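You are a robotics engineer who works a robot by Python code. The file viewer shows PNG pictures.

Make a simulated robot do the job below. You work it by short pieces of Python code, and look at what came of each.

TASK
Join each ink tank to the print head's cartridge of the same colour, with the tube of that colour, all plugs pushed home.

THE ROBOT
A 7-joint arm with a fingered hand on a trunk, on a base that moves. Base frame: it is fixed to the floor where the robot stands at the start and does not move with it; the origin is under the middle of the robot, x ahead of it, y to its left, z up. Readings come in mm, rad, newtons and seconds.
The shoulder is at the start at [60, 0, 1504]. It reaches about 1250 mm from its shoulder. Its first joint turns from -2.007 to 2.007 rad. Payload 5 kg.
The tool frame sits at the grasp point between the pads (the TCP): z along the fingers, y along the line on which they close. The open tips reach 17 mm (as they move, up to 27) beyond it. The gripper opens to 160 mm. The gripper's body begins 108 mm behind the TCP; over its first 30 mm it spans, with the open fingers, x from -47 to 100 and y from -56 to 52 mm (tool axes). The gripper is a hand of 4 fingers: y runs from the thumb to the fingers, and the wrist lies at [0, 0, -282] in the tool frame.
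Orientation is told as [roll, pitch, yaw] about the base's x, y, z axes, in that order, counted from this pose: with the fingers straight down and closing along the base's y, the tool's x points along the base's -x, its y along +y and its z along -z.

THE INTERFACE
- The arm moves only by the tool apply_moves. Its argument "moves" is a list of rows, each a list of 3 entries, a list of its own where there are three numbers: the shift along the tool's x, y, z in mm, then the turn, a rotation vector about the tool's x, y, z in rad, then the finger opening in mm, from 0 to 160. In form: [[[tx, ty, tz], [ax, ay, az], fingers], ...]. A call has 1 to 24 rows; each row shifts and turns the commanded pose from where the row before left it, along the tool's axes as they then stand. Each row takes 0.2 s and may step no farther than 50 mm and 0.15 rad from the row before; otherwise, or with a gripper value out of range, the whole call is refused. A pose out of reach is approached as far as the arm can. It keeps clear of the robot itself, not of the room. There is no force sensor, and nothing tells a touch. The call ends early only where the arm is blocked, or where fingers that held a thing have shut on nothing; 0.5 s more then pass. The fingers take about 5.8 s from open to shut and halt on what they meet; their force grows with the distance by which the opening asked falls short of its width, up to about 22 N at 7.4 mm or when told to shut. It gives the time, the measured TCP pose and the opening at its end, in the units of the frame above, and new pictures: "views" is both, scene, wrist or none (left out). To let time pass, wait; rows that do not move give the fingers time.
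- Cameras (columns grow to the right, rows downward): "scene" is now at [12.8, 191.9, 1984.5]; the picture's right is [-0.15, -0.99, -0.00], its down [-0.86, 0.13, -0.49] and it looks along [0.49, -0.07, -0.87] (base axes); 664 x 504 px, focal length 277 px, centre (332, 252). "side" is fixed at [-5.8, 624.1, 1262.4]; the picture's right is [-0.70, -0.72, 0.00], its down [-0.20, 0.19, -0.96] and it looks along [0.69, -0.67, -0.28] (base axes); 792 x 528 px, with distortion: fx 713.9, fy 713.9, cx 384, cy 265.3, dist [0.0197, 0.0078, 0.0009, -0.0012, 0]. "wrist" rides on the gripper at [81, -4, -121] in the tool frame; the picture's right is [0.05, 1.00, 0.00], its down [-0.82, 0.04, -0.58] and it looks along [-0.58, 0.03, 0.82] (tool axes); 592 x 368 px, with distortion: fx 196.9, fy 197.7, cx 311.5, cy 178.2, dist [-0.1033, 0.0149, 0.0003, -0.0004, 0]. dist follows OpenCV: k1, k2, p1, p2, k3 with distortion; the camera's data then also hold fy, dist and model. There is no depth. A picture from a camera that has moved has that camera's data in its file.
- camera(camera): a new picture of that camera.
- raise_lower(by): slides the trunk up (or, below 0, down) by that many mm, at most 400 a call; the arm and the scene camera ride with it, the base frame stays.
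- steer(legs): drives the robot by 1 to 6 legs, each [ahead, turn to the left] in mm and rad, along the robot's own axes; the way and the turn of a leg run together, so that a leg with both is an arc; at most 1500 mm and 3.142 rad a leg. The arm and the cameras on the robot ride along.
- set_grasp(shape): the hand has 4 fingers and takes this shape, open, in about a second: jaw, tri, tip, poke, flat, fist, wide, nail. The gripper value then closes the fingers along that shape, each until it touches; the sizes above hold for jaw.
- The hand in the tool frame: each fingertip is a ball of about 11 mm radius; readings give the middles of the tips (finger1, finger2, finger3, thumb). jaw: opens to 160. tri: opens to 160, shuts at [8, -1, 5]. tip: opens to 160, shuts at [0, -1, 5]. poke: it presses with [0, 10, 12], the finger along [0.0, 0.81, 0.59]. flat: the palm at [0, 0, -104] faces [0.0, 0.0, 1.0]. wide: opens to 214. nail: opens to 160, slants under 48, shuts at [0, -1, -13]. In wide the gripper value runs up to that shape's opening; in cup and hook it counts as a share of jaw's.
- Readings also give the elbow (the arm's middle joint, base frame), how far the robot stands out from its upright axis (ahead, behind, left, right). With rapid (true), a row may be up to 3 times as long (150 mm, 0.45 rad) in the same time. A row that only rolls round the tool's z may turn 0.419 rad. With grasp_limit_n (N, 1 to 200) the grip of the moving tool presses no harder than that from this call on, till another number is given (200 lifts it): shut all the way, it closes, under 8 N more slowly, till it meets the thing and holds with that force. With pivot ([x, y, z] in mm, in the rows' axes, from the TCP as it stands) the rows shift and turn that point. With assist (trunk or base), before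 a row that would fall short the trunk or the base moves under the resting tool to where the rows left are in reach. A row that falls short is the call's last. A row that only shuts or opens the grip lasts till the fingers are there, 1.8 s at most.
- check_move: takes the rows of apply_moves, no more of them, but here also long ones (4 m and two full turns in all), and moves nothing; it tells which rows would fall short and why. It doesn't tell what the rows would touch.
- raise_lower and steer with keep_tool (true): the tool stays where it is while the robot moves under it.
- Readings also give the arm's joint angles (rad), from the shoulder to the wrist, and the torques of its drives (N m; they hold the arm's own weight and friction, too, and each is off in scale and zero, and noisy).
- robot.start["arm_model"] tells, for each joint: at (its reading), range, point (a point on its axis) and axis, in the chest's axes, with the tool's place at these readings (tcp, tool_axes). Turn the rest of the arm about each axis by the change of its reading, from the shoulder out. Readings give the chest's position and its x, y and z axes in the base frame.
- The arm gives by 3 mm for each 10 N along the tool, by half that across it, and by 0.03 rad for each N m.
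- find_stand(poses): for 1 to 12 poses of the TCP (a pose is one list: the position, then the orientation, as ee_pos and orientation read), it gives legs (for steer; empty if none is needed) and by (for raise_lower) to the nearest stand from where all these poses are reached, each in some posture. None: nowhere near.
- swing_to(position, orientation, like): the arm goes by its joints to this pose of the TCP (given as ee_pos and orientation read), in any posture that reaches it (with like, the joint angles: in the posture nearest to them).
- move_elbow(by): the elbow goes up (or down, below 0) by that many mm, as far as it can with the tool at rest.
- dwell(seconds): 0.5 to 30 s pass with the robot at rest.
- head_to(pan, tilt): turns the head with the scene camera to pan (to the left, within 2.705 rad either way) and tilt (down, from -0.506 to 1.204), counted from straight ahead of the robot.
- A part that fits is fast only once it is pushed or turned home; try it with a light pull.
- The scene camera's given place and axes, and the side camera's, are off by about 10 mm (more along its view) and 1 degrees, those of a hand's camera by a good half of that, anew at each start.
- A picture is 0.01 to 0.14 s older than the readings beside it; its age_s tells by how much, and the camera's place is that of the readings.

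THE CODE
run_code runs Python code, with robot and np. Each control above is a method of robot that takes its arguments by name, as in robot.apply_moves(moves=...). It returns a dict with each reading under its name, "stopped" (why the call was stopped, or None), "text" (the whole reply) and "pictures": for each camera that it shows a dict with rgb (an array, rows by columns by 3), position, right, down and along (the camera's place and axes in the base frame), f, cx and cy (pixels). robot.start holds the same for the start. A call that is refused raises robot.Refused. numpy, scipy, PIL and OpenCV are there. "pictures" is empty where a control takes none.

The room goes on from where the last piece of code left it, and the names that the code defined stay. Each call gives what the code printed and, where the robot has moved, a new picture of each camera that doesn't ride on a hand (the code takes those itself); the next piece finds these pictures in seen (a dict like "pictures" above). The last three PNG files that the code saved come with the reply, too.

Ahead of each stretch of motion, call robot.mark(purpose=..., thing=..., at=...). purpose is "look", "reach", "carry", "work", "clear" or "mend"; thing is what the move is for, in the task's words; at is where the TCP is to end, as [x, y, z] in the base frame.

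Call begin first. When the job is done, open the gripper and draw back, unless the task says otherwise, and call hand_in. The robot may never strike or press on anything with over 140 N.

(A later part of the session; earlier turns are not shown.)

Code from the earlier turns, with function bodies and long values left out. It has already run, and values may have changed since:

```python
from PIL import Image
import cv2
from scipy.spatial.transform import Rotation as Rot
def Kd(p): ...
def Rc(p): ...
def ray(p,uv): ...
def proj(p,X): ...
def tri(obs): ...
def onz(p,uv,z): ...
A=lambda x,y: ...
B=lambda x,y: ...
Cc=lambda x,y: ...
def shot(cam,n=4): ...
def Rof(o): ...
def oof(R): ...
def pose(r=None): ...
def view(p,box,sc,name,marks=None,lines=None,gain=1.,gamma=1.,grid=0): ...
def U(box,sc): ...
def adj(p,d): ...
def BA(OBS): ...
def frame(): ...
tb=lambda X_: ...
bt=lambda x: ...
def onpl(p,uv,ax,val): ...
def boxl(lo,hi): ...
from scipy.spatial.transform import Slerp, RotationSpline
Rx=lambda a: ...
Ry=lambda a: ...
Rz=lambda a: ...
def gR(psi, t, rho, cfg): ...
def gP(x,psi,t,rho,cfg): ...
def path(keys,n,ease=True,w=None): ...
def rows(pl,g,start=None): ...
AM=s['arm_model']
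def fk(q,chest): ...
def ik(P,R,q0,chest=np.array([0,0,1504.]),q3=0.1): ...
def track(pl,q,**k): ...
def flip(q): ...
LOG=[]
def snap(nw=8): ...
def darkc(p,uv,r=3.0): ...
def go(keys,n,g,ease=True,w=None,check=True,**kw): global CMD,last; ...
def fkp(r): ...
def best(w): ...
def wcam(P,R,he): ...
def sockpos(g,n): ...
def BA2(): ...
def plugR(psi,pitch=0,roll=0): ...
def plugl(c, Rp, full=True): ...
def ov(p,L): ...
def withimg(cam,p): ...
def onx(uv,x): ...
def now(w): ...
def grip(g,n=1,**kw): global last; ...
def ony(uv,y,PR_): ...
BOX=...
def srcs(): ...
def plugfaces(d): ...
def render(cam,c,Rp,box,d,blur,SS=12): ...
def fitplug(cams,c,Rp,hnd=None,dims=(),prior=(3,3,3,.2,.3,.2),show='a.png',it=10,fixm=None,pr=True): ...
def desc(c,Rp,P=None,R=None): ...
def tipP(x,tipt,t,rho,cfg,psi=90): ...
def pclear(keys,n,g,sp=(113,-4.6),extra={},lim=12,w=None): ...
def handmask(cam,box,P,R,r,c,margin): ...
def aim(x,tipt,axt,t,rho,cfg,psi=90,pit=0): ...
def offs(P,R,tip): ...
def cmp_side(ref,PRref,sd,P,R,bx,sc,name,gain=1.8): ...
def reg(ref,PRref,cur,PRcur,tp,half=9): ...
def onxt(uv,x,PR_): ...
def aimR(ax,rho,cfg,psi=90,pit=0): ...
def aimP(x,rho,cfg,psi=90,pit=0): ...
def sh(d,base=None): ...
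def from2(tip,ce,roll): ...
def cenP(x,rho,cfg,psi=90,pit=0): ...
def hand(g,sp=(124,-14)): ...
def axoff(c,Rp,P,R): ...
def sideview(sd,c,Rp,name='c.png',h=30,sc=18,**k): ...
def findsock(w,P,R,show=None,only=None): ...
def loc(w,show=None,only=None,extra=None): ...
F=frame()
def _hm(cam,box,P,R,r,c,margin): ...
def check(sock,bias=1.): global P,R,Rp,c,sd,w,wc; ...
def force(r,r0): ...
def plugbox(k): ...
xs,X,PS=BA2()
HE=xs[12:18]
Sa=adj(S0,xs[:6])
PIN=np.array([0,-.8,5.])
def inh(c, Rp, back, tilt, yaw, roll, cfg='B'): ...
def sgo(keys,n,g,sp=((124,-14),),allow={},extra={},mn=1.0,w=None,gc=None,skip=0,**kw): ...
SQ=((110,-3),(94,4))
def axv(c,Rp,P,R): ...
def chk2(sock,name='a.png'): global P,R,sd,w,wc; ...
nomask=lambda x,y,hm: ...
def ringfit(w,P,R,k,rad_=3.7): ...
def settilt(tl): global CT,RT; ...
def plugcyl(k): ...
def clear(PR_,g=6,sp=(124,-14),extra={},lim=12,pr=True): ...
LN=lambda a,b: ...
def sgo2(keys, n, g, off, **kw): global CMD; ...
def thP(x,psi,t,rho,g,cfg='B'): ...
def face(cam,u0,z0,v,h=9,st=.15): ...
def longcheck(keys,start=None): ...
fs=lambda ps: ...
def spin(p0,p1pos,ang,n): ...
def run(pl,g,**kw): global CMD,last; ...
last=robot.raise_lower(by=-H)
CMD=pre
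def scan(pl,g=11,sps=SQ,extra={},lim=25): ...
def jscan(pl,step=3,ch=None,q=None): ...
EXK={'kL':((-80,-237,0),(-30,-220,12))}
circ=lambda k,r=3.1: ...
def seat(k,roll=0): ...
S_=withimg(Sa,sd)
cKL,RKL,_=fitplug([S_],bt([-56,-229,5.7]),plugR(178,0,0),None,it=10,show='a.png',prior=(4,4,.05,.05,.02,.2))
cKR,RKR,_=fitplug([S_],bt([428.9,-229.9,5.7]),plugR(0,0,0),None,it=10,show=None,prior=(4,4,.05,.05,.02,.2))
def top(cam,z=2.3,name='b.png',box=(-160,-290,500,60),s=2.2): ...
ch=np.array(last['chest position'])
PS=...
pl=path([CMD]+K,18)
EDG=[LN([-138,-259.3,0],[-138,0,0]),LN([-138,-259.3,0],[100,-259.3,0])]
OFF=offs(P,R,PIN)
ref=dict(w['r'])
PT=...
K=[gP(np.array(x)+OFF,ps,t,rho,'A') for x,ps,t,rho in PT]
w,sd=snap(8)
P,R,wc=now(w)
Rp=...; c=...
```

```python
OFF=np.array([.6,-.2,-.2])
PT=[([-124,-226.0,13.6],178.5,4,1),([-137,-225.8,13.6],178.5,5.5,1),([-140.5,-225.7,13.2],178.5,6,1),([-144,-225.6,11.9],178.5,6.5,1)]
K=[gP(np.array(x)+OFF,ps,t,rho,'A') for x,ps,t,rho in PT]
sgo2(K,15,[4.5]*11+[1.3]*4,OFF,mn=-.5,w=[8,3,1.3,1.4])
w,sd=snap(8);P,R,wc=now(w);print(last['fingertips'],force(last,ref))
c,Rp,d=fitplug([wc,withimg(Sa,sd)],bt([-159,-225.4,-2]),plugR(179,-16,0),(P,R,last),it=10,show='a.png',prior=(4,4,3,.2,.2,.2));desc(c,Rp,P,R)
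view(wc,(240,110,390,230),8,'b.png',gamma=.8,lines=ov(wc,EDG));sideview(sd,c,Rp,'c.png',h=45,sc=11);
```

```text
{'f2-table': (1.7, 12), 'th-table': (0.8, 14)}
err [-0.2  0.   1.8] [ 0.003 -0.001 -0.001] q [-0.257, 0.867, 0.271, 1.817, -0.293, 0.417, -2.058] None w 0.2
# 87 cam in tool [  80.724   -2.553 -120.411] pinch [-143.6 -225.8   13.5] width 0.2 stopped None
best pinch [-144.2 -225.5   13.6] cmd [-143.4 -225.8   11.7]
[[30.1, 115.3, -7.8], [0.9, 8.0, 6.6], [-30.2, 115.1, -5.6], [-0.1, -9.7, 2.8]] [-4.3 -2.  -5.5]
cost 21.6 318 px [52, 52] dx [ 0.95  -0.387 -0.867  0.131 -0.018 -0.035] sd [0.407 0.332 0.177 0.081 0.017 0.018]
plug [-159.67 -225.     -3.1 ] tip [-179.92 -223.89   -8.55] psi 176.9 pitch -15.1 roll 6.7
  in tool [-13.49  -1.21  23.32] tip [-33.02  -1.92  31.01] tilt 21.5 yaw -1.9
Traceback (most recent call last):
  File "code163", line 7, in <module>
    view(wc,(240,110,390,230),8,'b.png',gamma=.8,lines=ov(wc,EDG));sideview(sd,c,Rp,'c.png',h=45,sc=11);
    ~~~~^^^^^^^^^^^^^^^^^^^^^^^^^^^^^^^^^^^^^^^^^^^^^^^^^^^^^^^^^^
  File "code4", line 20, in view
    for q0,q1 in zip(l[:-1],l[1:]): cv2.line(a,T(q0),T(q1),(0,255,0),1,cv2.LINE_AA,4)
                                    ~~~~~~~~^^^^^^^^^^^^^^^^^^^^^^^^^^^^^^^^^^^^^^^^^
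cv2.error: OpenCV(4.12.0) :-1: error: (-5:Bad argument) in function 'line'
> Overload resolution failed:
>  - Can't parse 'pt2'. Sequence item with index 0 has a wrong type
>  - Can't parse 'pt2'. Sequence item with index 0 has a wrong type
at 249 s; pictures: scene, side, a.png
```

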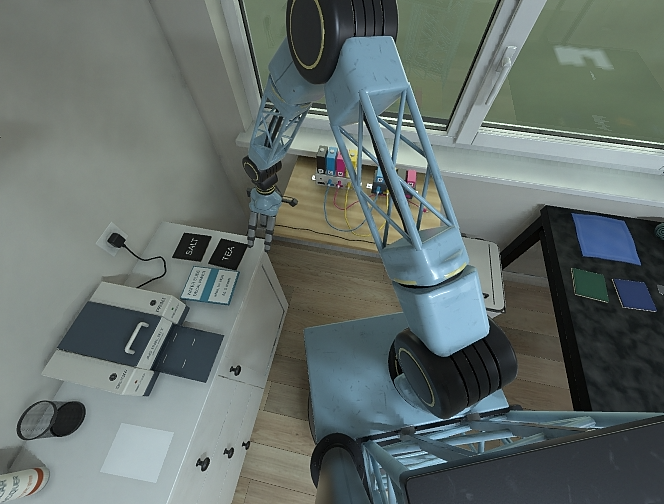

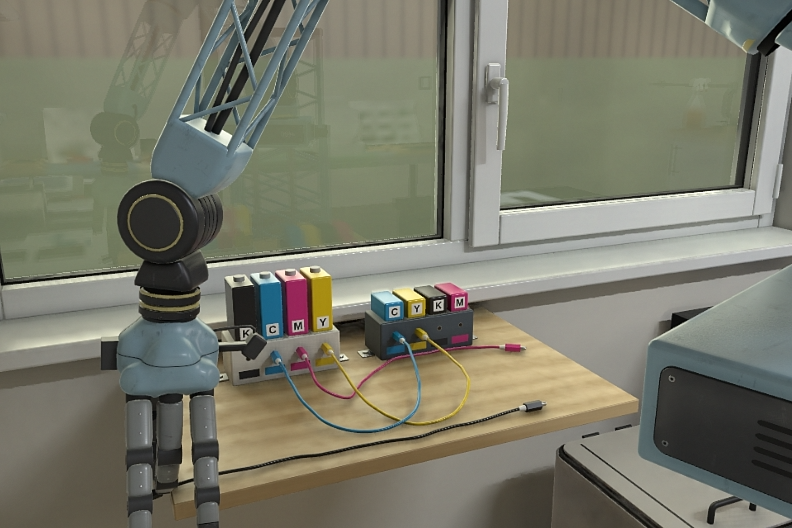

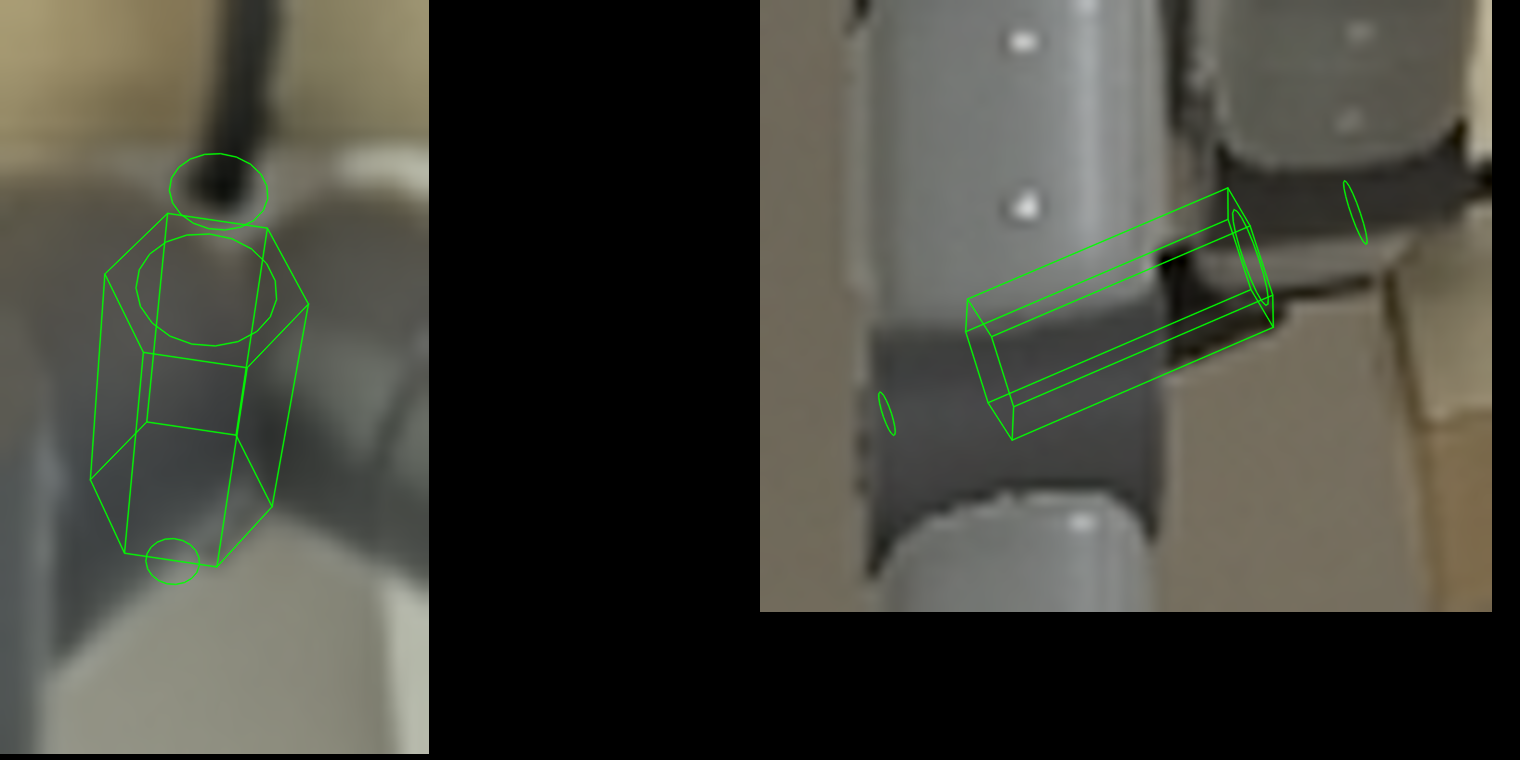

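```python
cKL=bt([-159.7,-225,-3.3]);R00=plugR(177,-17,0)
T=inh(cKL,R00,5.5,26,0,22,'A');clear(T,17);clear(T,11,SQ[1],lim=30)
K1=(T[0]+F@[2,0,16],Slerp([0,1],Rot.from_matrix([CMD[1],T[1]]))(.75).as_matrix())
robot.mark(purpose='reach',thing='black tube, plug for the tank',at=T[0].tolist())
sgo([sh([-1,0,4]),K1],7,17,mn=.5,w=[1,2.5],skip=1)
w,sd=snap(8);P,R,wc=now(w);print(last['fingertips'],force(last,ref));sd=shot('side',8)
c,Rp,d=fitplug([wc,withimg(Sa,sd)],cKL,R00,(P,R,last),it=12,show='a.png',prior=(4,4,3,.2,.2,.2));desc(c,Rp,P,R)
view(wc,(240,110,390,230),8,'b.png',gamma=.6);sideview(sd,c,Rp,'c.png',h=45,sc=11);
```

```text
{'f2-table': 9.4, 'th-table': -4.0}
{'f2-table': 8.7, 'th-table': -3.1}
{'f2-table': (4.8, 1), 'th-table': (1.8, 5)}
err [0.7 0.3 0.2] [-0.    -0.002  0.001] q [-0.061, 0.974, 0.447, 1.682, -0.113, 0.623, -2.185] None w 16.1
# 88 cam in tool [  81.102   -4.458 -119.214] pinch [-151.6 -224.6   14.4] width 16.1 stopped None
best pinch [-152.2 -223.9   13.6] cmd [-152.4 -224.9   14.2]
[[29.7, 124.1, -14.9], [-0.1, 19.2, 6.6], [-29.6, 125.0, -14.8], [-0.4, -21.3, 3.9]] [-3.  -2.5  5. ]
cost 536.5 2799 px [565, 366] dx [-1.404 -0.404  0.361  0.16  -0.08   0.007] sd [0.042 0.035 0.034 0.009 0.002 0.002]
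plug [-158.44 -224.66   -2.54] tip [-178.92 -223.61   -7.06] psi 177.1 pitch -12.4 roll 9.0
  in tool [-3.89 -3.71 21.67] tip [-23.48  -3.33  29.21] tilt 21.0 yaw 1.0
at 251 s; pictures: scene, side, a.png, b.png, c.png
```

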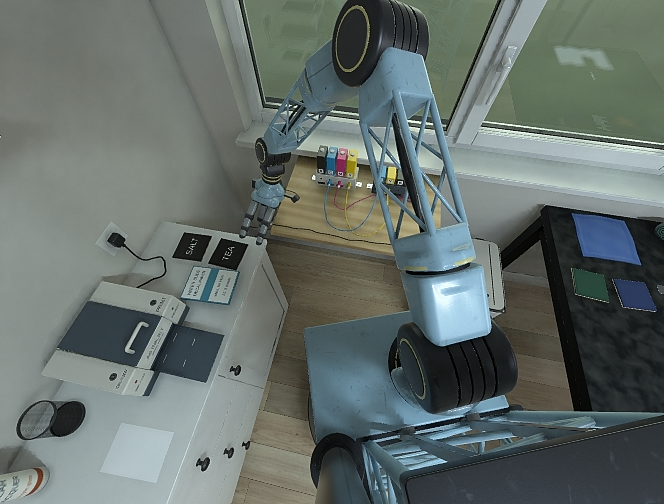

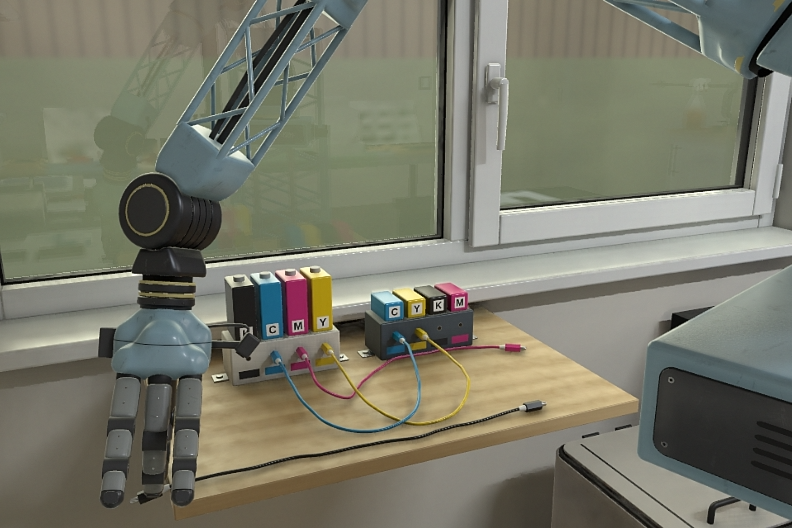

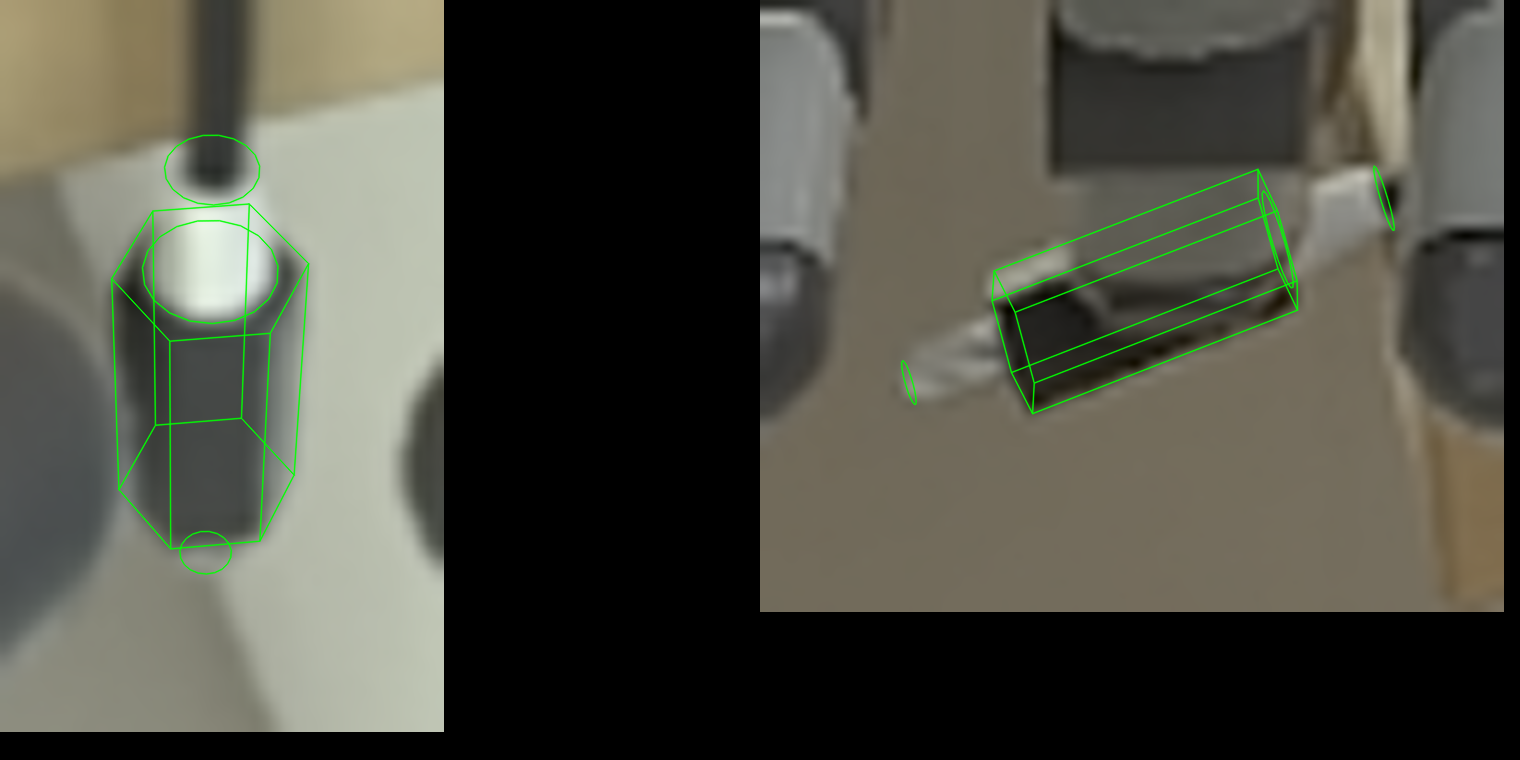

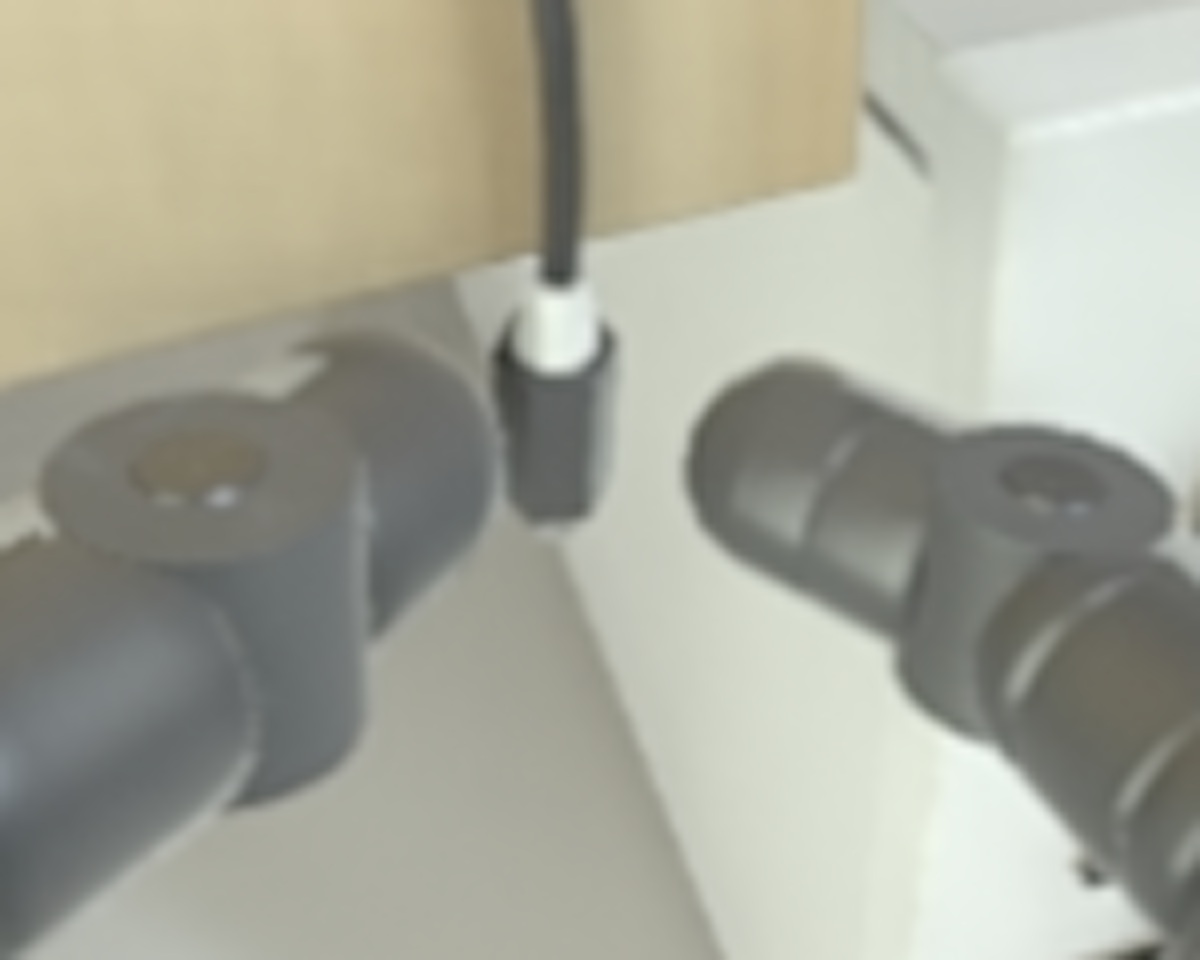

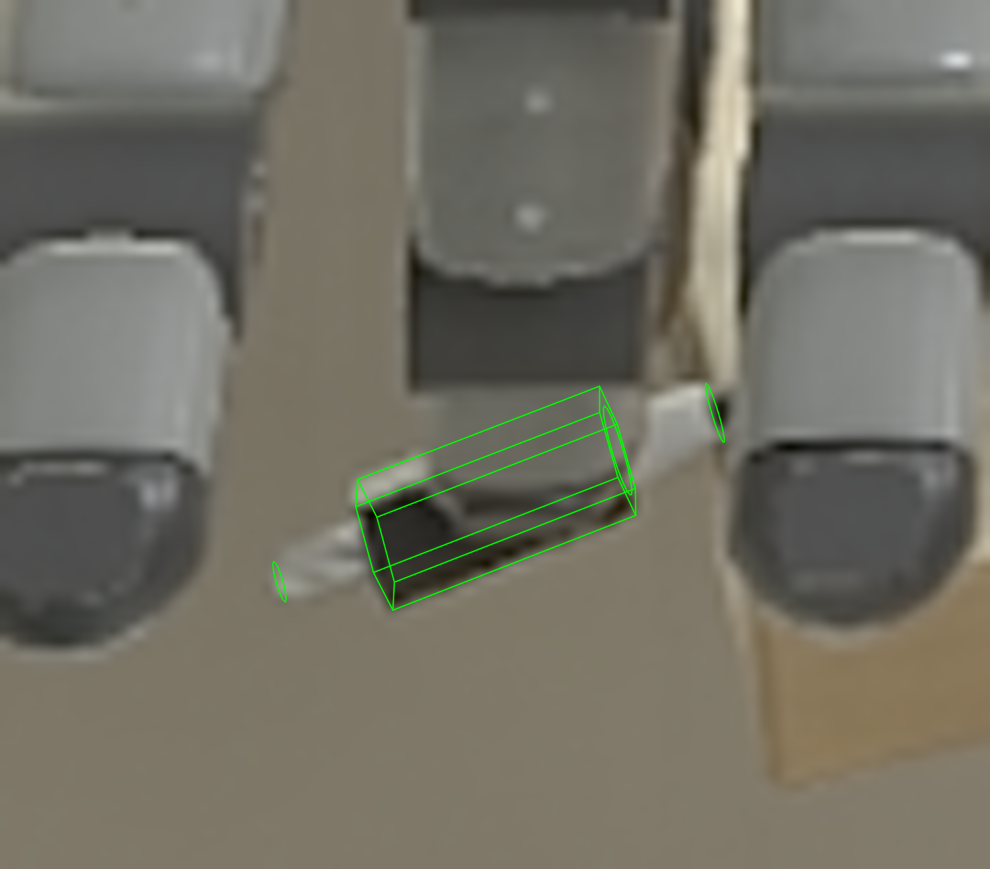

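```python
cKL,RKL=c,Rp;R00=plugR(177.1,-12.4,0)
for rho in(-10,-5,22,26):
    for yaw in(3,7,11):
        T=inh(cKL,R00,4.8,25,yaw,rho,'A');print(rho,yaw,clear(T,17,pr=False),clear(T,6,SQ[1],lim=20,pr=False))
# at the socket
for bk in (4.5,5.5):
  for tl in (20,23,26):
    for rho in (-6,-8):
        print(bk,tl,rho,clear(inh(X['tK']-F[:,1]*11.3,plugR(90,0,0),bk,tl,0,rho,'A'),5.6,SQ[1],pr=False))
```

```text
-10 3 {'f2-table': 1.5, 'th-table': 3.6} {'f2-table': 1.9, 'th-table': 3.1, 'f1-cabinet': 15.4, 'f3-cabinet': 8.6}
-10 7 {'f2-table': -0.1, 'th-table': 4.9} {'f2-table': 0.6, 'th-table': 4.2, 'f3-cabinet': 9.8}
-10 11 {'f2-table': -1.7, 'th-table': 6.3} {'f2-table': -0.6, 'th-table': 5.2, 'f3-cabinet': 11.1}
-5 3 {'f2-table': 2.8, 'th-table': 2.7} {'f2-table': 3.0, 'th-table': 2.5, 'f1-cabinet': 17.0, 'f3-cabinet': 16.9}
-5 7 {'f2-table': 1.2, 'th-table': 4.0} {'f2-table': 1.7, 'th-table': 3.5, 'f3-cabinet': 18.2}
-5 11 {'f2-table': -0.3, 'th-table': 5.4} {'f2-table': 0.5, 'th-table': 4.6, 'f3-cabinet': 19.6}
22 3 {'f2-table': 7.3, 'th-table': -3.8} {'f2-table': 6.4, 'th-table': -2.6}
22 7 {'f2-table': 6.1, 'th-table': -2.3} {'f2-table': 5.5, 'th-table': -1.5}
22 11 {'f2-table': 4.8, 'th-table': -0.7} {'f2-table': 4.5, 'th-table': -0.3}
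26 3 {'f2-table': 8.0, 'th-table': -5.2} {'f2-table': 6.8, 'th-table': -3.8}
26 7 {'f2-table': 6.8, 'th-table': -3.7} {'f2-table': 5.9, 'th-table': -2.7}
26 11 {'f2-table': 5.6, 'th-table': -2.2} {'f2-table': 4.9, 'th-table': -1.5}
4.5 20 -6 {'f2-tankbase': 4.3, 'th-tankbase': 2.9, 'th-tanks': 11.6, 'f1-table': 9.5, 'th-plugtC': 3.1}
4.5 20 -8 {'f2-tankbase': 4.3, 'th-tankbase': 2.9, 'th-tanks': 11.5, 'f1-table': 6.3, 'th-plugtC': 3.6}
4.5 23 -6 {'f2-tankbase': 4.2, 'th-tankbase': 3.0, 'f1-table': 8.0, 'th-plugtC': 3.0}
4.5 23 -8 {'f2-tankbase': 4.2, 'th-tankbase': 3.0, 'f1-table': 4.8, 'th-plugtC': 3.5}
4.5 26 -6 {'f2-tankbase': 4.2, 'th-tankbase': 3.0, 'f1-table': 6.6, 'th-plugtC': 3.0}
4.5 26 -8 {'f2-tankbase': 4.2, 'th-tankbase': 3.0, 'f1-table': 3.4, 'th-plugtC': 3.5}
5.5 20 -6 {'f2-tankbase': 5.3, 'th-tankbase': 3.9, 'f1-table': 9.5, 'th-plugtC': 3.1}
5.5 20 -8 {'f2-tankbase': 5.3, 'th-tankbase': 3.9, 'f1-table': 6.3, 'th-plugtC': 3.6}
5.5 23 -6 {'f2-tankbase': 5.2, 'th-tankbase': 4.0, 'f1-table': 8.0, 'th-plugtC': 3.0}
5.5 23 -8 {'f2-tankbase': 5.2, 'th-tankbase': 4.0, 'f1-table': 4.8, 'th-plugtC': 3.6}
5.5 26 -6 {'f2-tankbase': 5.2, 'th-tankbase': 4.0, 'f1-table': 6.6, 'th-plugtC': 3.0}
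5.5 26 -8 {'f2-tankbase': 5.2, 'th-tankbase': 4.0, 'f1-table': 3.4, 'th-plugtC': 3.5}
at 251 s; pictures: none, as the robot has not moved
```

```python
def wcof(i):
    w_=LOG[i][0];P_,R_=best(w_);return withimg(wcam(P_,R_,HE),w_)
ims=[]
for i in(85,86,88):
    cm=wcof(i);L=[LN([-146,-279,-29],[-146,-380,-29]),LN([-146,-279,-29],[-300,-279,-29])]
    ims.append(view(cm,(330,90,470,290),4,None,lines=ov(cm,L),gamma=2))
Image.fromarray(np.hstack(ims)).save('a.png')
```

```text
at 251 s; pictures: a.png
```

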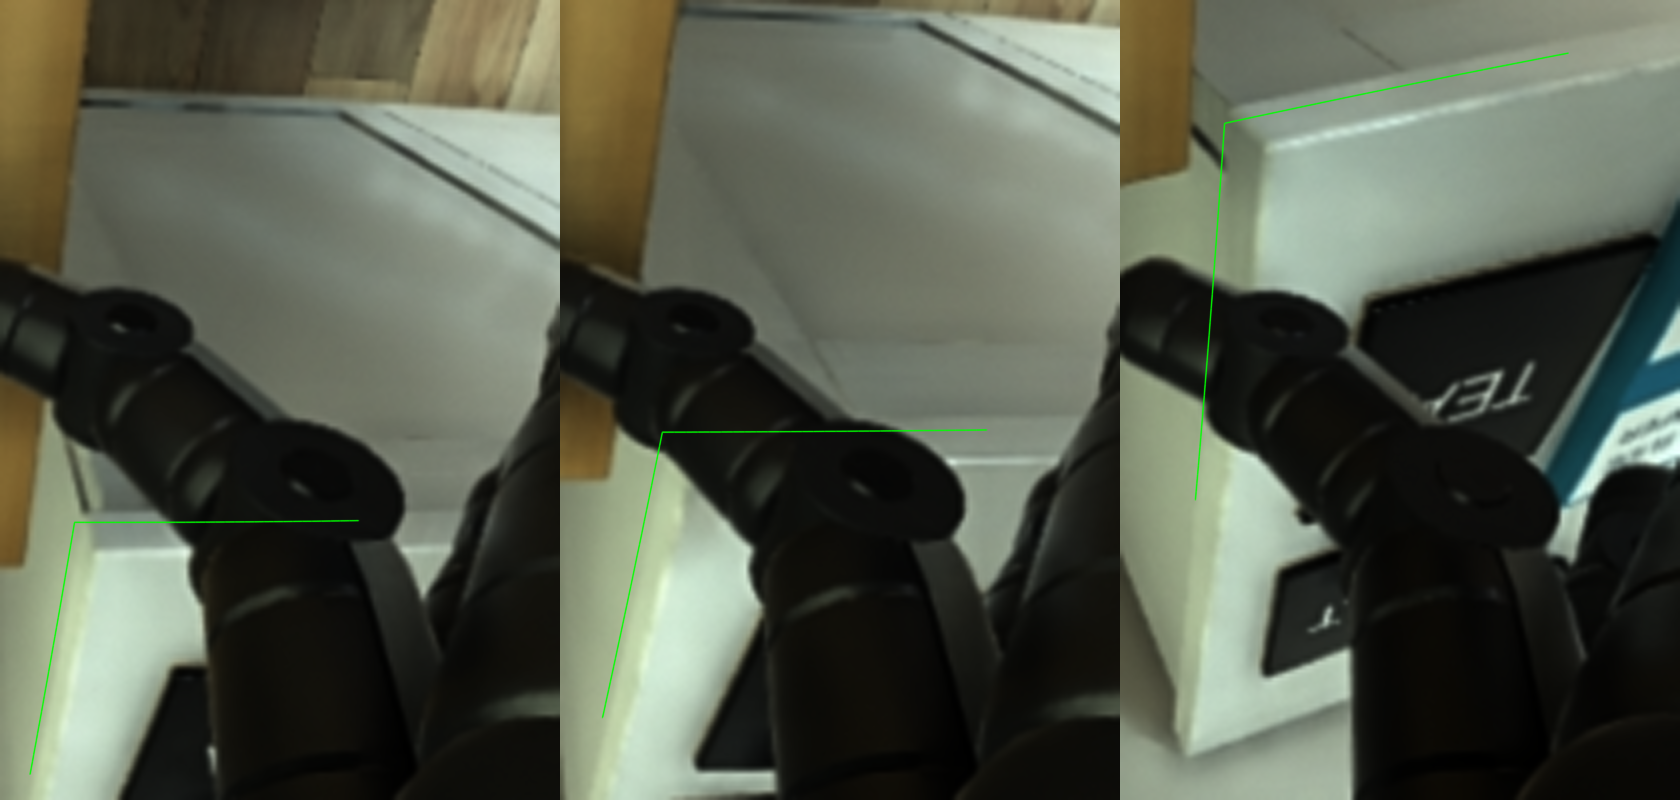

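```python
u=U((330,90),4)
for nm,a,b in(('corner',(93,550),(148,149)),('tea',(173,670),(246,300))):
    x,e=tri([(wcof(85),u(*a)),(wcof(88),u(*b))]);print(nm,tb(x).round(1),e)
for z in(-29,-20,-10,0): print(z,onpl(wcof(86),u(450,460),2,z).round(1),onpl(wcof(85),u(150,549),2,z).round(1),onpl(wcof(88),u(300,120),2,z).round(1))
```

```text
corner [-146.4 -283.2  -16.1] [0.4, 0.4]
tea [-201.5 -319.2  -12.4] [1.1, 1.1]
-29 [-158.6 -393.5  -29. ] [-158.5 -307.2  -29. ] [-157.1 -335.6  -29. ]
-20 [-150.1 -384.4  -20. ] [-149.5 -303.3  -20. ] [-150.8 -327.6  -20. ]
-10 [-140.6 -374.3  -10. ] [-139.4 -299.1  -10. ] [-143.8 -318.8  -10. ]
0 [-131.2 -364.1    0. ] [-129.4 -294.8    0. ] [-136.8 -309.9   -0. ]
at 251 s; pictures: none, as the robot has not moved
```

```python
BOX['cabinet']=((-560,-1200,-800),(-145,-282,-15.5));BOX['tea']=((-400,-420,-16),(-199,-310,-11));BOX['pillbox']=((-400,-520,-16),(-190,-400,20))
OFF=np.array([.1,-.6,.2])
T=sh(OFF,inh(cKL,R00,4.6,21,12,27,'A'));clear(sh(-OFF,T),17,lim=25);clear(sh(-OFF,T),6,SQ[1],lim=25)
K1=(T[0]-8*T[1][:,2]+F@[-1.5,0,0],Slerp([0,1],Rot.from_matrix([CMD[1],T[1]]))(.8).as_matrix())
for p in path([CMD,K1,T],8,w=[1.4,1]): print((p[1].T@(cKL-4.6*R00[:,0]-p[0])-PIN).round(1),end=' ')
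robot.mark(purpose='reach',thing='black tube, plug for the tank',at=T[0].tolist())
sgo2([K1,T],8,17,OFF,mn=-1,w=[1.4,1])
w,sd=snap(8);P,R,wc=now(w);print(last['fingertips']);sd=shot('side',8)
c,Rp,d=fitplug([wc,withimg(Sa,sd)],cKL,RKL,(P,R,last),it=12,show='a.png',prior=(1,2,1,.2,.02,.2));desc(c,Rp,P,R);axoff(c,Rp,P,R);axoff(cKL,RKL,P,R)
view(wc,(240,110,390,230),8,'b.png',gamma=.6);
```

```text
{'f2-table': 5.6, 'th-table': -0.3}
{'f2-table': 4.9, 'th-table': 0.1}
[ 0.8 -3.3 14.5] [ 1.3 -2.  12.9] [ 1.6 -0.9 10.9] [ 1.5 -0.2  8.8] [1.1 0.3 6.6] [0.7 0.3 4. ] [ 0.2 -0.2  1.4] [-0.1 -0.6 -0.1] {'th-table': (-0.3, 7), 'f2-table': (5.6, 7)}
err [ 0.1 -0.6 -0.1] [ 0.005 -0.    -0.003] q [0.07, 1.143, 0.592, 1.524, -0.094, 0.853, -2.431] None w 16.1
# 89 cam in tool [  81.127   -3.385 -119.996] pinch [-153.7 -226.    -1.5] width 16.1 stopped None
best pinch [-154.1 -225.9   -2. ] cmd [-153.9 -225.5   -1.4]
[[29.7, 124.1, -14.9], [-0.1, 19.2, 6.6], [-29.6, 125.0, -14.8], [-0.4, -21.3, 3.9]]
cost 648.0 2460 px [645, 173] dx [-0.008  0.632  0.002  0.001 -0.004  0.006] sd [0.051 0.035 0.034 0.009 0.002 0.002]
plug [-158.49 -225.28   -2.44] tip [-179.   -224.35   -6.86] psi 177.4 pitch -12.1 roll 9.1
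  in tool [-4.25 -1.89  5.97] tip [-23.46  -6.14  13.32] tilt 20.5 yaw -11.7
  pinch is 4.6 behind the middle; plug axis 0.7 deeper (+) than the pads; side -1.8
  pinch is 4.6 behind the middle; plug axis 0.9 deeper (+) than the pads; side -2.4
at 253 s; pictures: scene, side, a.png, b.png
```

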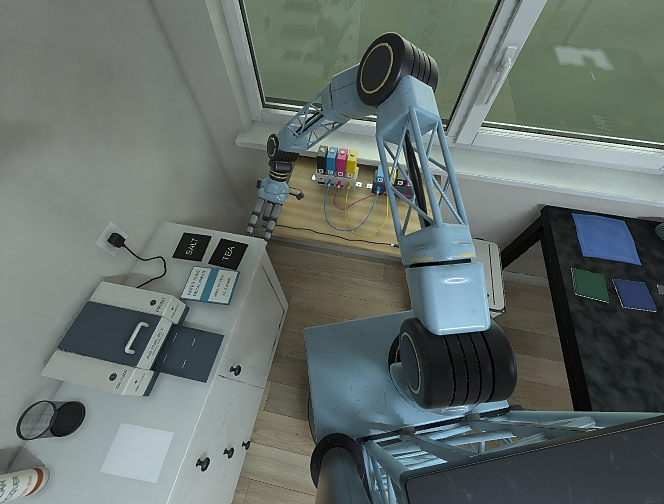

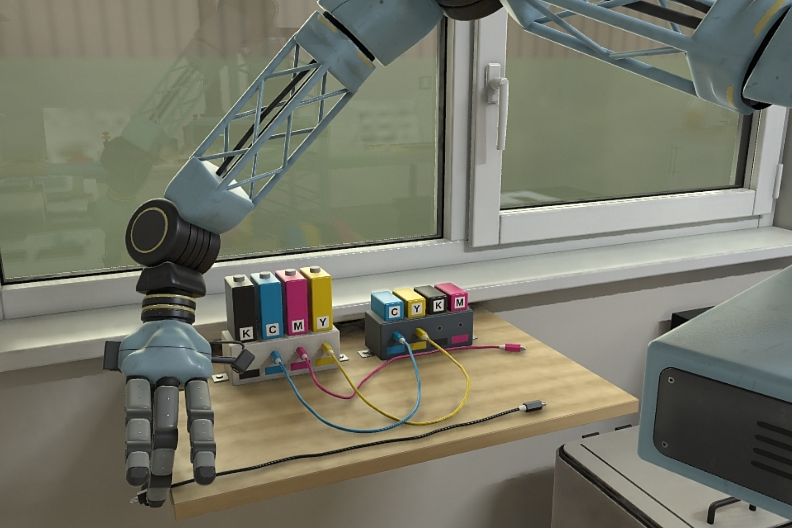

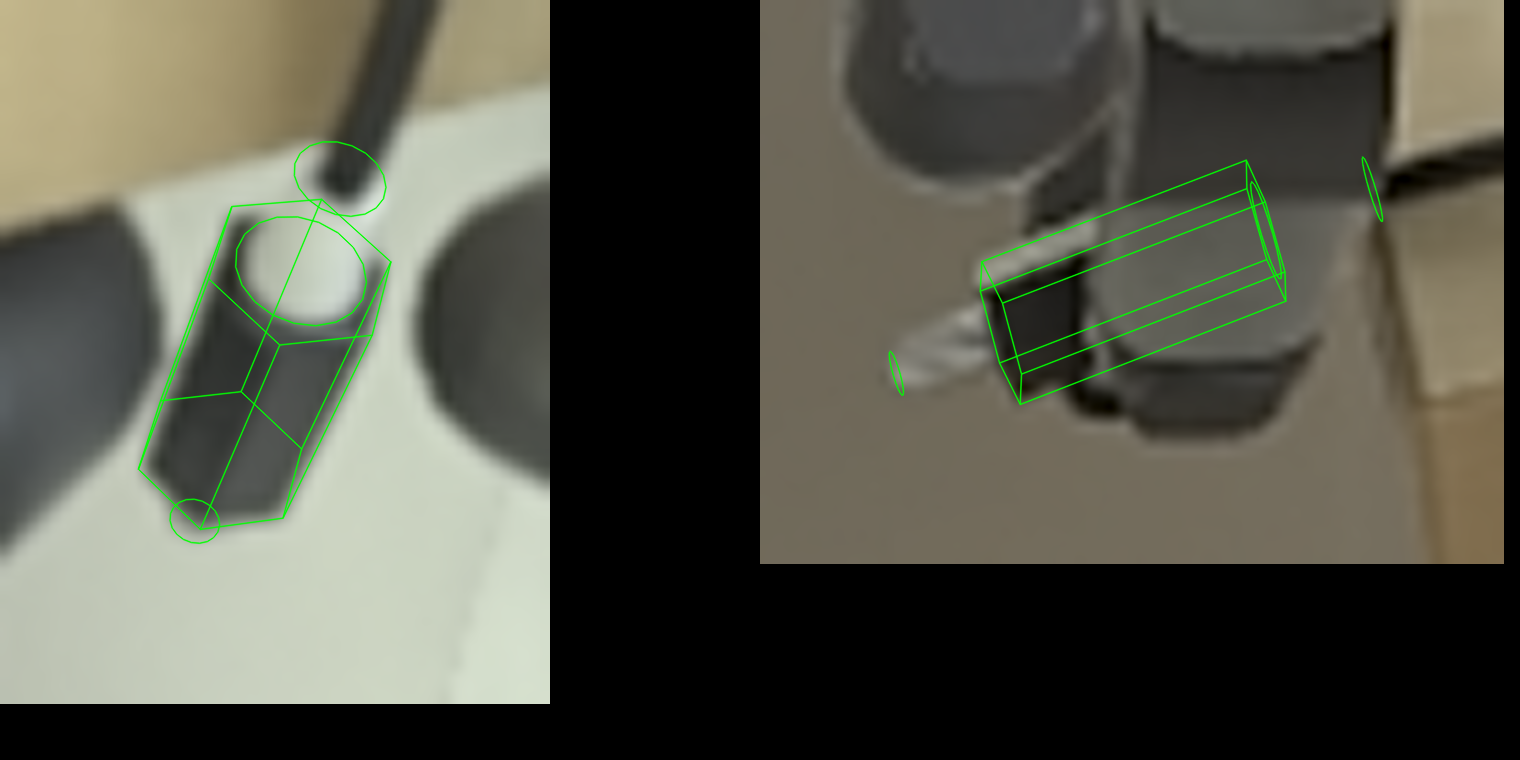

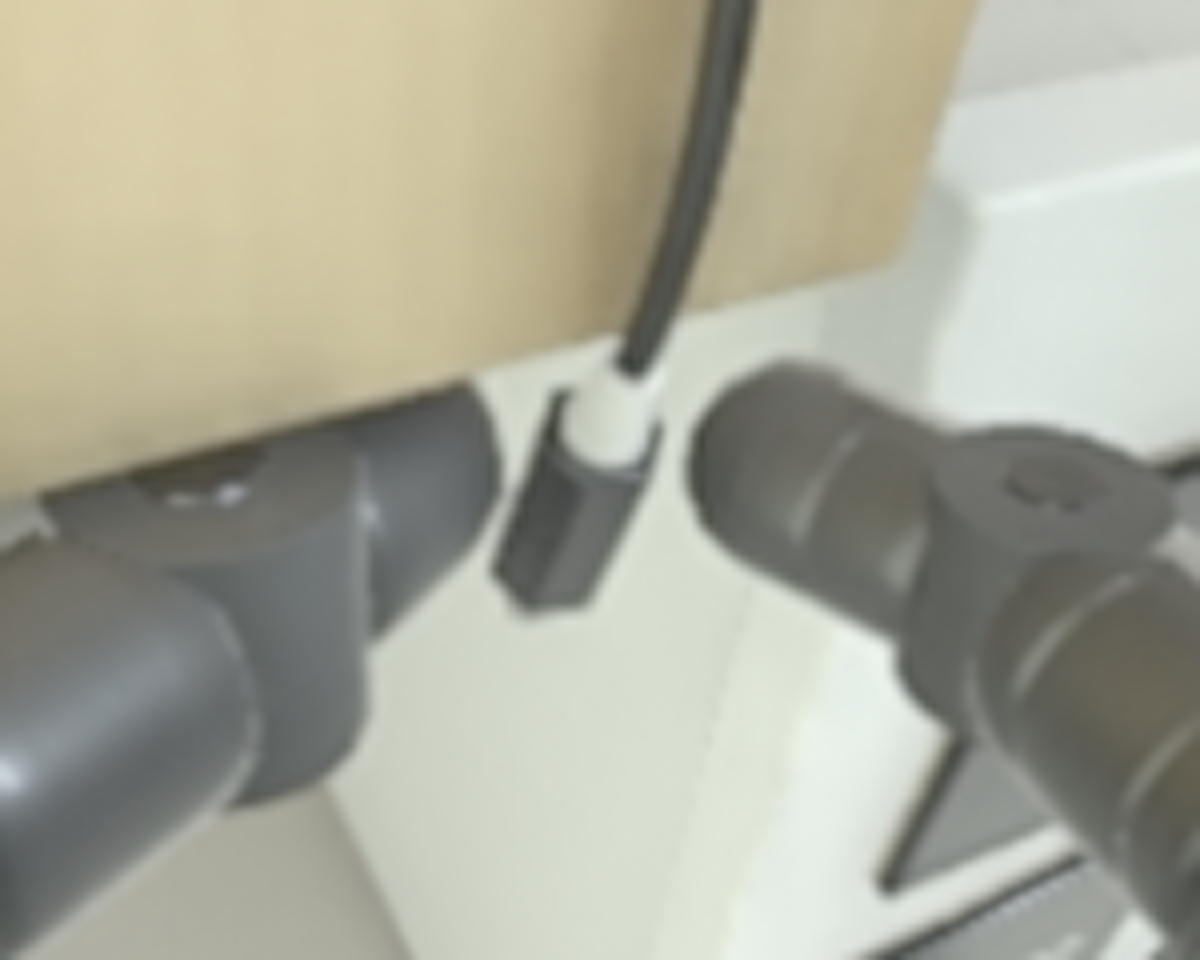

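```python
grip(7.5)
w,sd=snap(8);P,R,wc=now(w);sd=shot('side',8)
a=R.T@Rp[:,0];a[1]*=.4;a/=np.linalg.norm(a);Rn=Rot.align_vectors([R@a],[Rp[:,0]])[0].as_matrix()@Rp
c,Rp,d=fitplug([wc,withimg(Sa,sd)],P+R@(PIN+4.6*a+[0,.4,0]),Rn,(P,R,last),it=12,show='a.png');desc(c,Rp,P,R);axoff(c,Rp,P,R)
print('hex vs pinch',np.degrees(np.arctan2((R.T@Rp)[1,2],(R.T@Rp)[1,1]))%60)
view(wc,(240,110,390,230),8,'b.png',gamma=.6);
```

```text
w 12.7 None [[30.5, 109.5, -2.8], [-0.2, 13.8, 5.1], [-30.5, 109.2, -2.8], [-0.7, -16.6, 3.3]] [3.04, -49.35, 13.16, -6.96, 0.14, 0.28, -0.46]
# 90 cam in tool [  81.055   -3.228 -120.008] pinch [-153.5 -225.9   -1.7] width 12.7 stopped None
best pinch [-154.  -225.9   -2. ] cmd [-153.9 -225.5   -1.4]
cost 237.0 1830 px [503, 105] dx [ 4.23   0.749 -0.036 -0.078 -0.061 -0.037] sd [0.217 0.078 0.139 0.011 0.003 0.002]
plug [-162.62 -227.53   -3.12] tip [-183.51 -227.9    -5.24] psi -179.0 pitch -5.8 roll 5.6
  in tool [-8.18 -0.43  8.41] tip [-28.18  -2.45  14.49] tilt 16.8 yaw -5.5
  pinch is 8.7 behind the middle; plug axis -0.8 deeper (+) than the pads; side -0.0
hex vs pinch 22.33585503611796
at 254 s; pictures: scene, side, a.png, b.png
```

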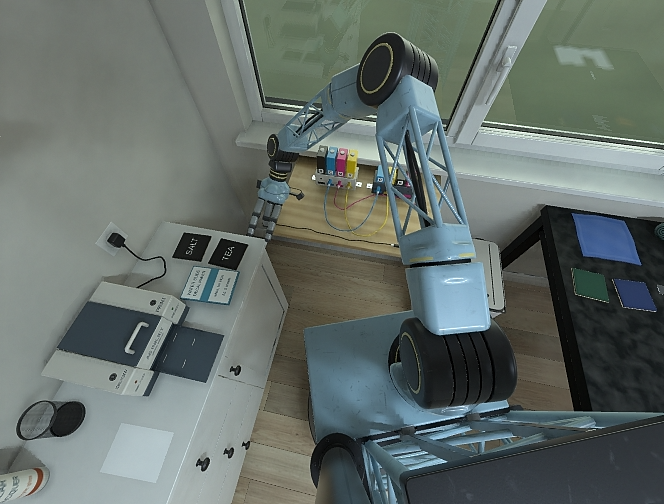

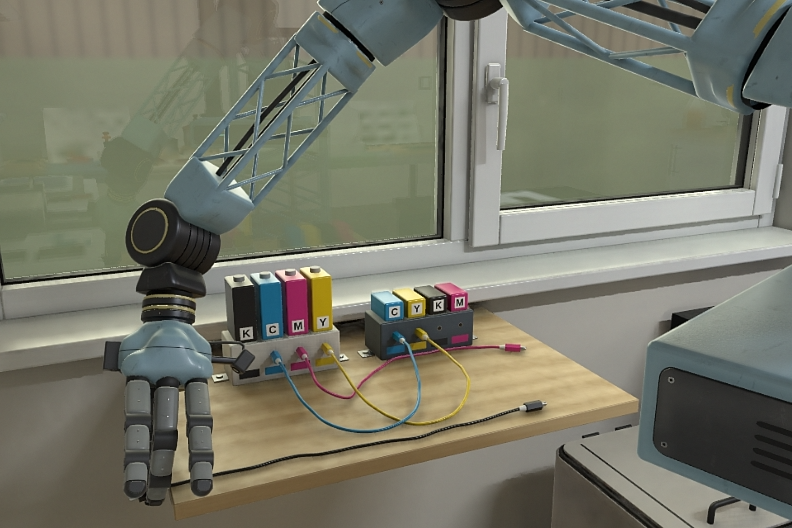

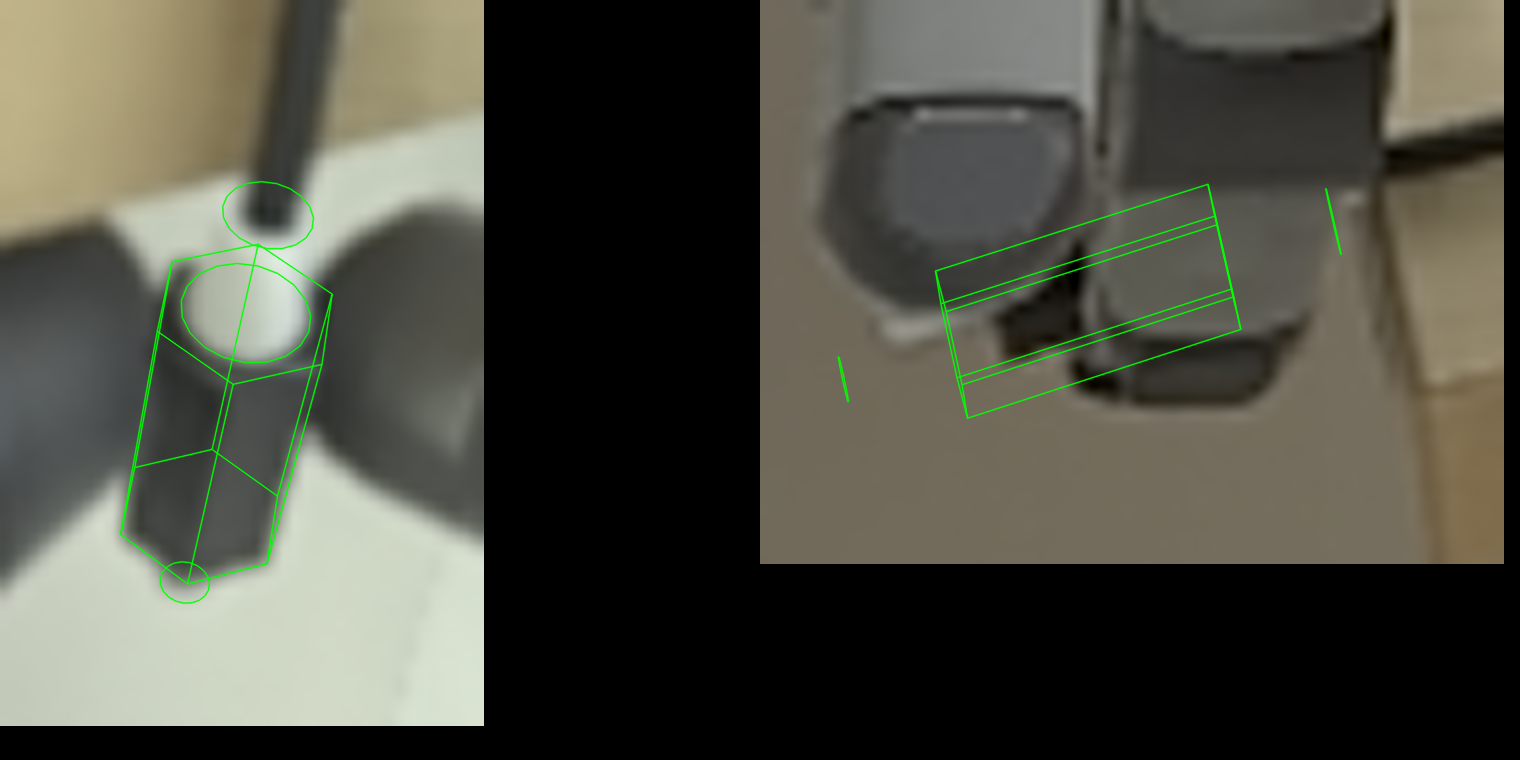

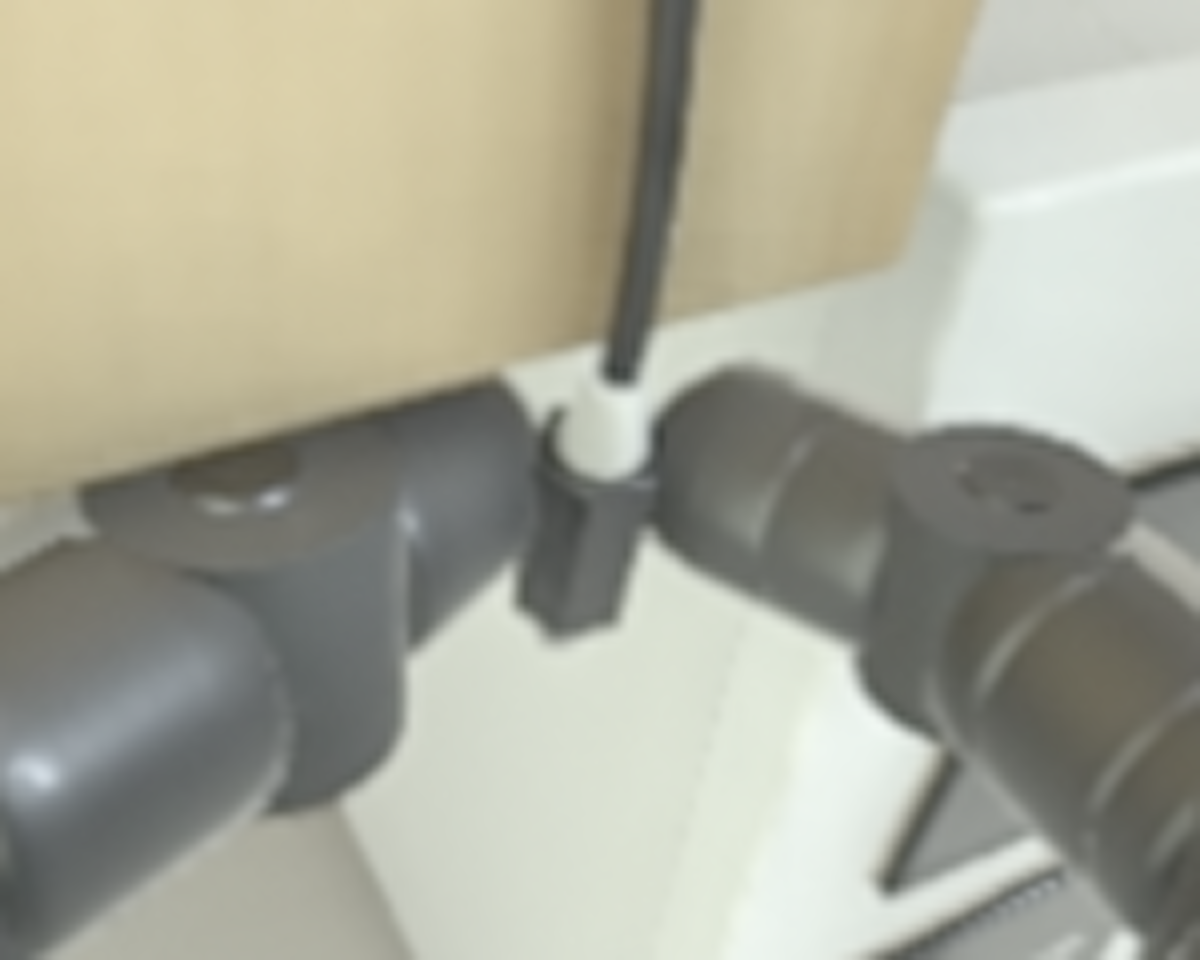

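```python
ray_=c-wc['position'];ray_/=np.linalg.norm(ray_);c=c-ray_*4.7
desc(c,Rp,P,R);axoff(c,Rp,P,R)
CT=R.T@(c-P);RT=R.T@Rp
K=[cenP([-163,-222,24],22,'A',180,-8),cenP([-138,-130,66],8,'A',154,-12),cenP([-72,-72,62],-4,'A',124,-9)]
pl=path([CMD]+K,16);scan(pl);jscan(pl,2)
robot.mark(purpose='carry',thing='black tube, plug for the tank',at=aimP(tb(X['tK']),-7,'A')[0].tolist())
sgo(K,16,7.5,sp=SQ,gc=7,mn=0,skip=1,w=[1,2.2,2])
w,sd=snap(8);P,R,wc=loc(w,None);print(last['fingertips']);sd=shot('side',8)
c,Rp,d=fitplug([wc,withimg(Sa,sd)],P+R@CT,R@RT,(P,R,last),it=10,show='a.png',prior=(.5,1,1,.2,.1,.1));desc(c,Rp,P,R);axoff(c,Rp,P,R)
top(withimg(Sa,sd))
```

```text
plug [-159.28 -225.64   -0.4 ] tip [-180.17 -226.02   -2.52] psi -179.0 pitch -5.8 roll 5.6
  in tool [-5.54 -0.57  4.53] tip [-25.53  -2.59  10.61] tilt 16.8 yaw -5.5
  pinch is 5.1 behind the middle; plug axis 2.2 deeper (+) than the pads; side -0.2
{'f2-table': (10.5, 0), 'th-table': (4.2, 0)}
1 [-0.28  0.97  0.1   1.57  0.42  0.85 -2.76] 0.0 [ 105. -317.  634.] [-109. -110.  279.]
3 [-0.28  0.92  0.1   1.6   0.37  0.78 -2.6 ] 0.0 [ 112. -329.  657.] [-107. -117.  309.]
5 [-0.27  0.89  0.1   1.6   0.29  0.73 -2.43] 0.0 [ 123. -332.  671.] [-100. -108.  333.]
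7 [-0.25  0.87  0.1   1.61  0.2   0.68 -2.24] 0.0 [ 130. -333.  679.] [ -92. -101.  346.]
9 [-0.24  0.85  0.1   1.63  0.11  0.62 -2.05] 0.0 [ 136. -335.  685.] [ -83. -104.  349.]
11 [-0.24  0.84  0.1   1.66 -0.01  0.56 -1.83] 0.0 [ 141. -336.  690.] [ -73. -107.  349.]
13 [-0.23  0.83  0.1   1.69 -0.15  0.51 -1.58] 0.0 [ 145. -336.  694.] [ -63. -111.  348.]
15 [-0.22  0.82  0.1   1.71 -0.26  0.49 -1.4 ] 0.0 [ 148. -337.  696.] [ -56. -115.  345.]
{'th-table': (5.5, 1)}
err [ 0.3 -0.   1. ] [ 0.001  0.004 -0.002] q [-0.295, 0.822, 0.0, 1.707, -0.105, 0.482, -1.524] None w 11.6
# 91 cam in tool [  83.769   -0.645 -119.212] pinch [-68.  -76.   61.8] width 11.6 stopped None
loc [ 0.749 -0.015  0.021  0.     0.     0.   ] {'tK': [-0.03, -0.02]}
[[29.7, 95.2, 3.8], [-0.2, 13.8, 5.1], [-29.5, 94.8, 3.7], [-0.7, -16.6, 3.3]]
cost 320.0 1551 px [495, 20] dx [ 1.036  0.448 -0.755 -0.016  0.016 -0.012] sd [0.244 0.116 0.167 0.009 0.003 0.003]
plug [-71.89 -72.1   61.1 ] tip [-83.18 -54.74  57.59] psi 123.0 pitch -9.6 roll -27.0
  in tool [-6.28 -0.55  5.66] tip [-26.18  -2.93  11.93] tilt 17.4 yaw -6.5
  pinch is 6.1 behind the middle; plug axis 1.4 deeper (+) than the pads; side -0.1
at 258 s; pictures: scene, side, a.png, b.png
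```

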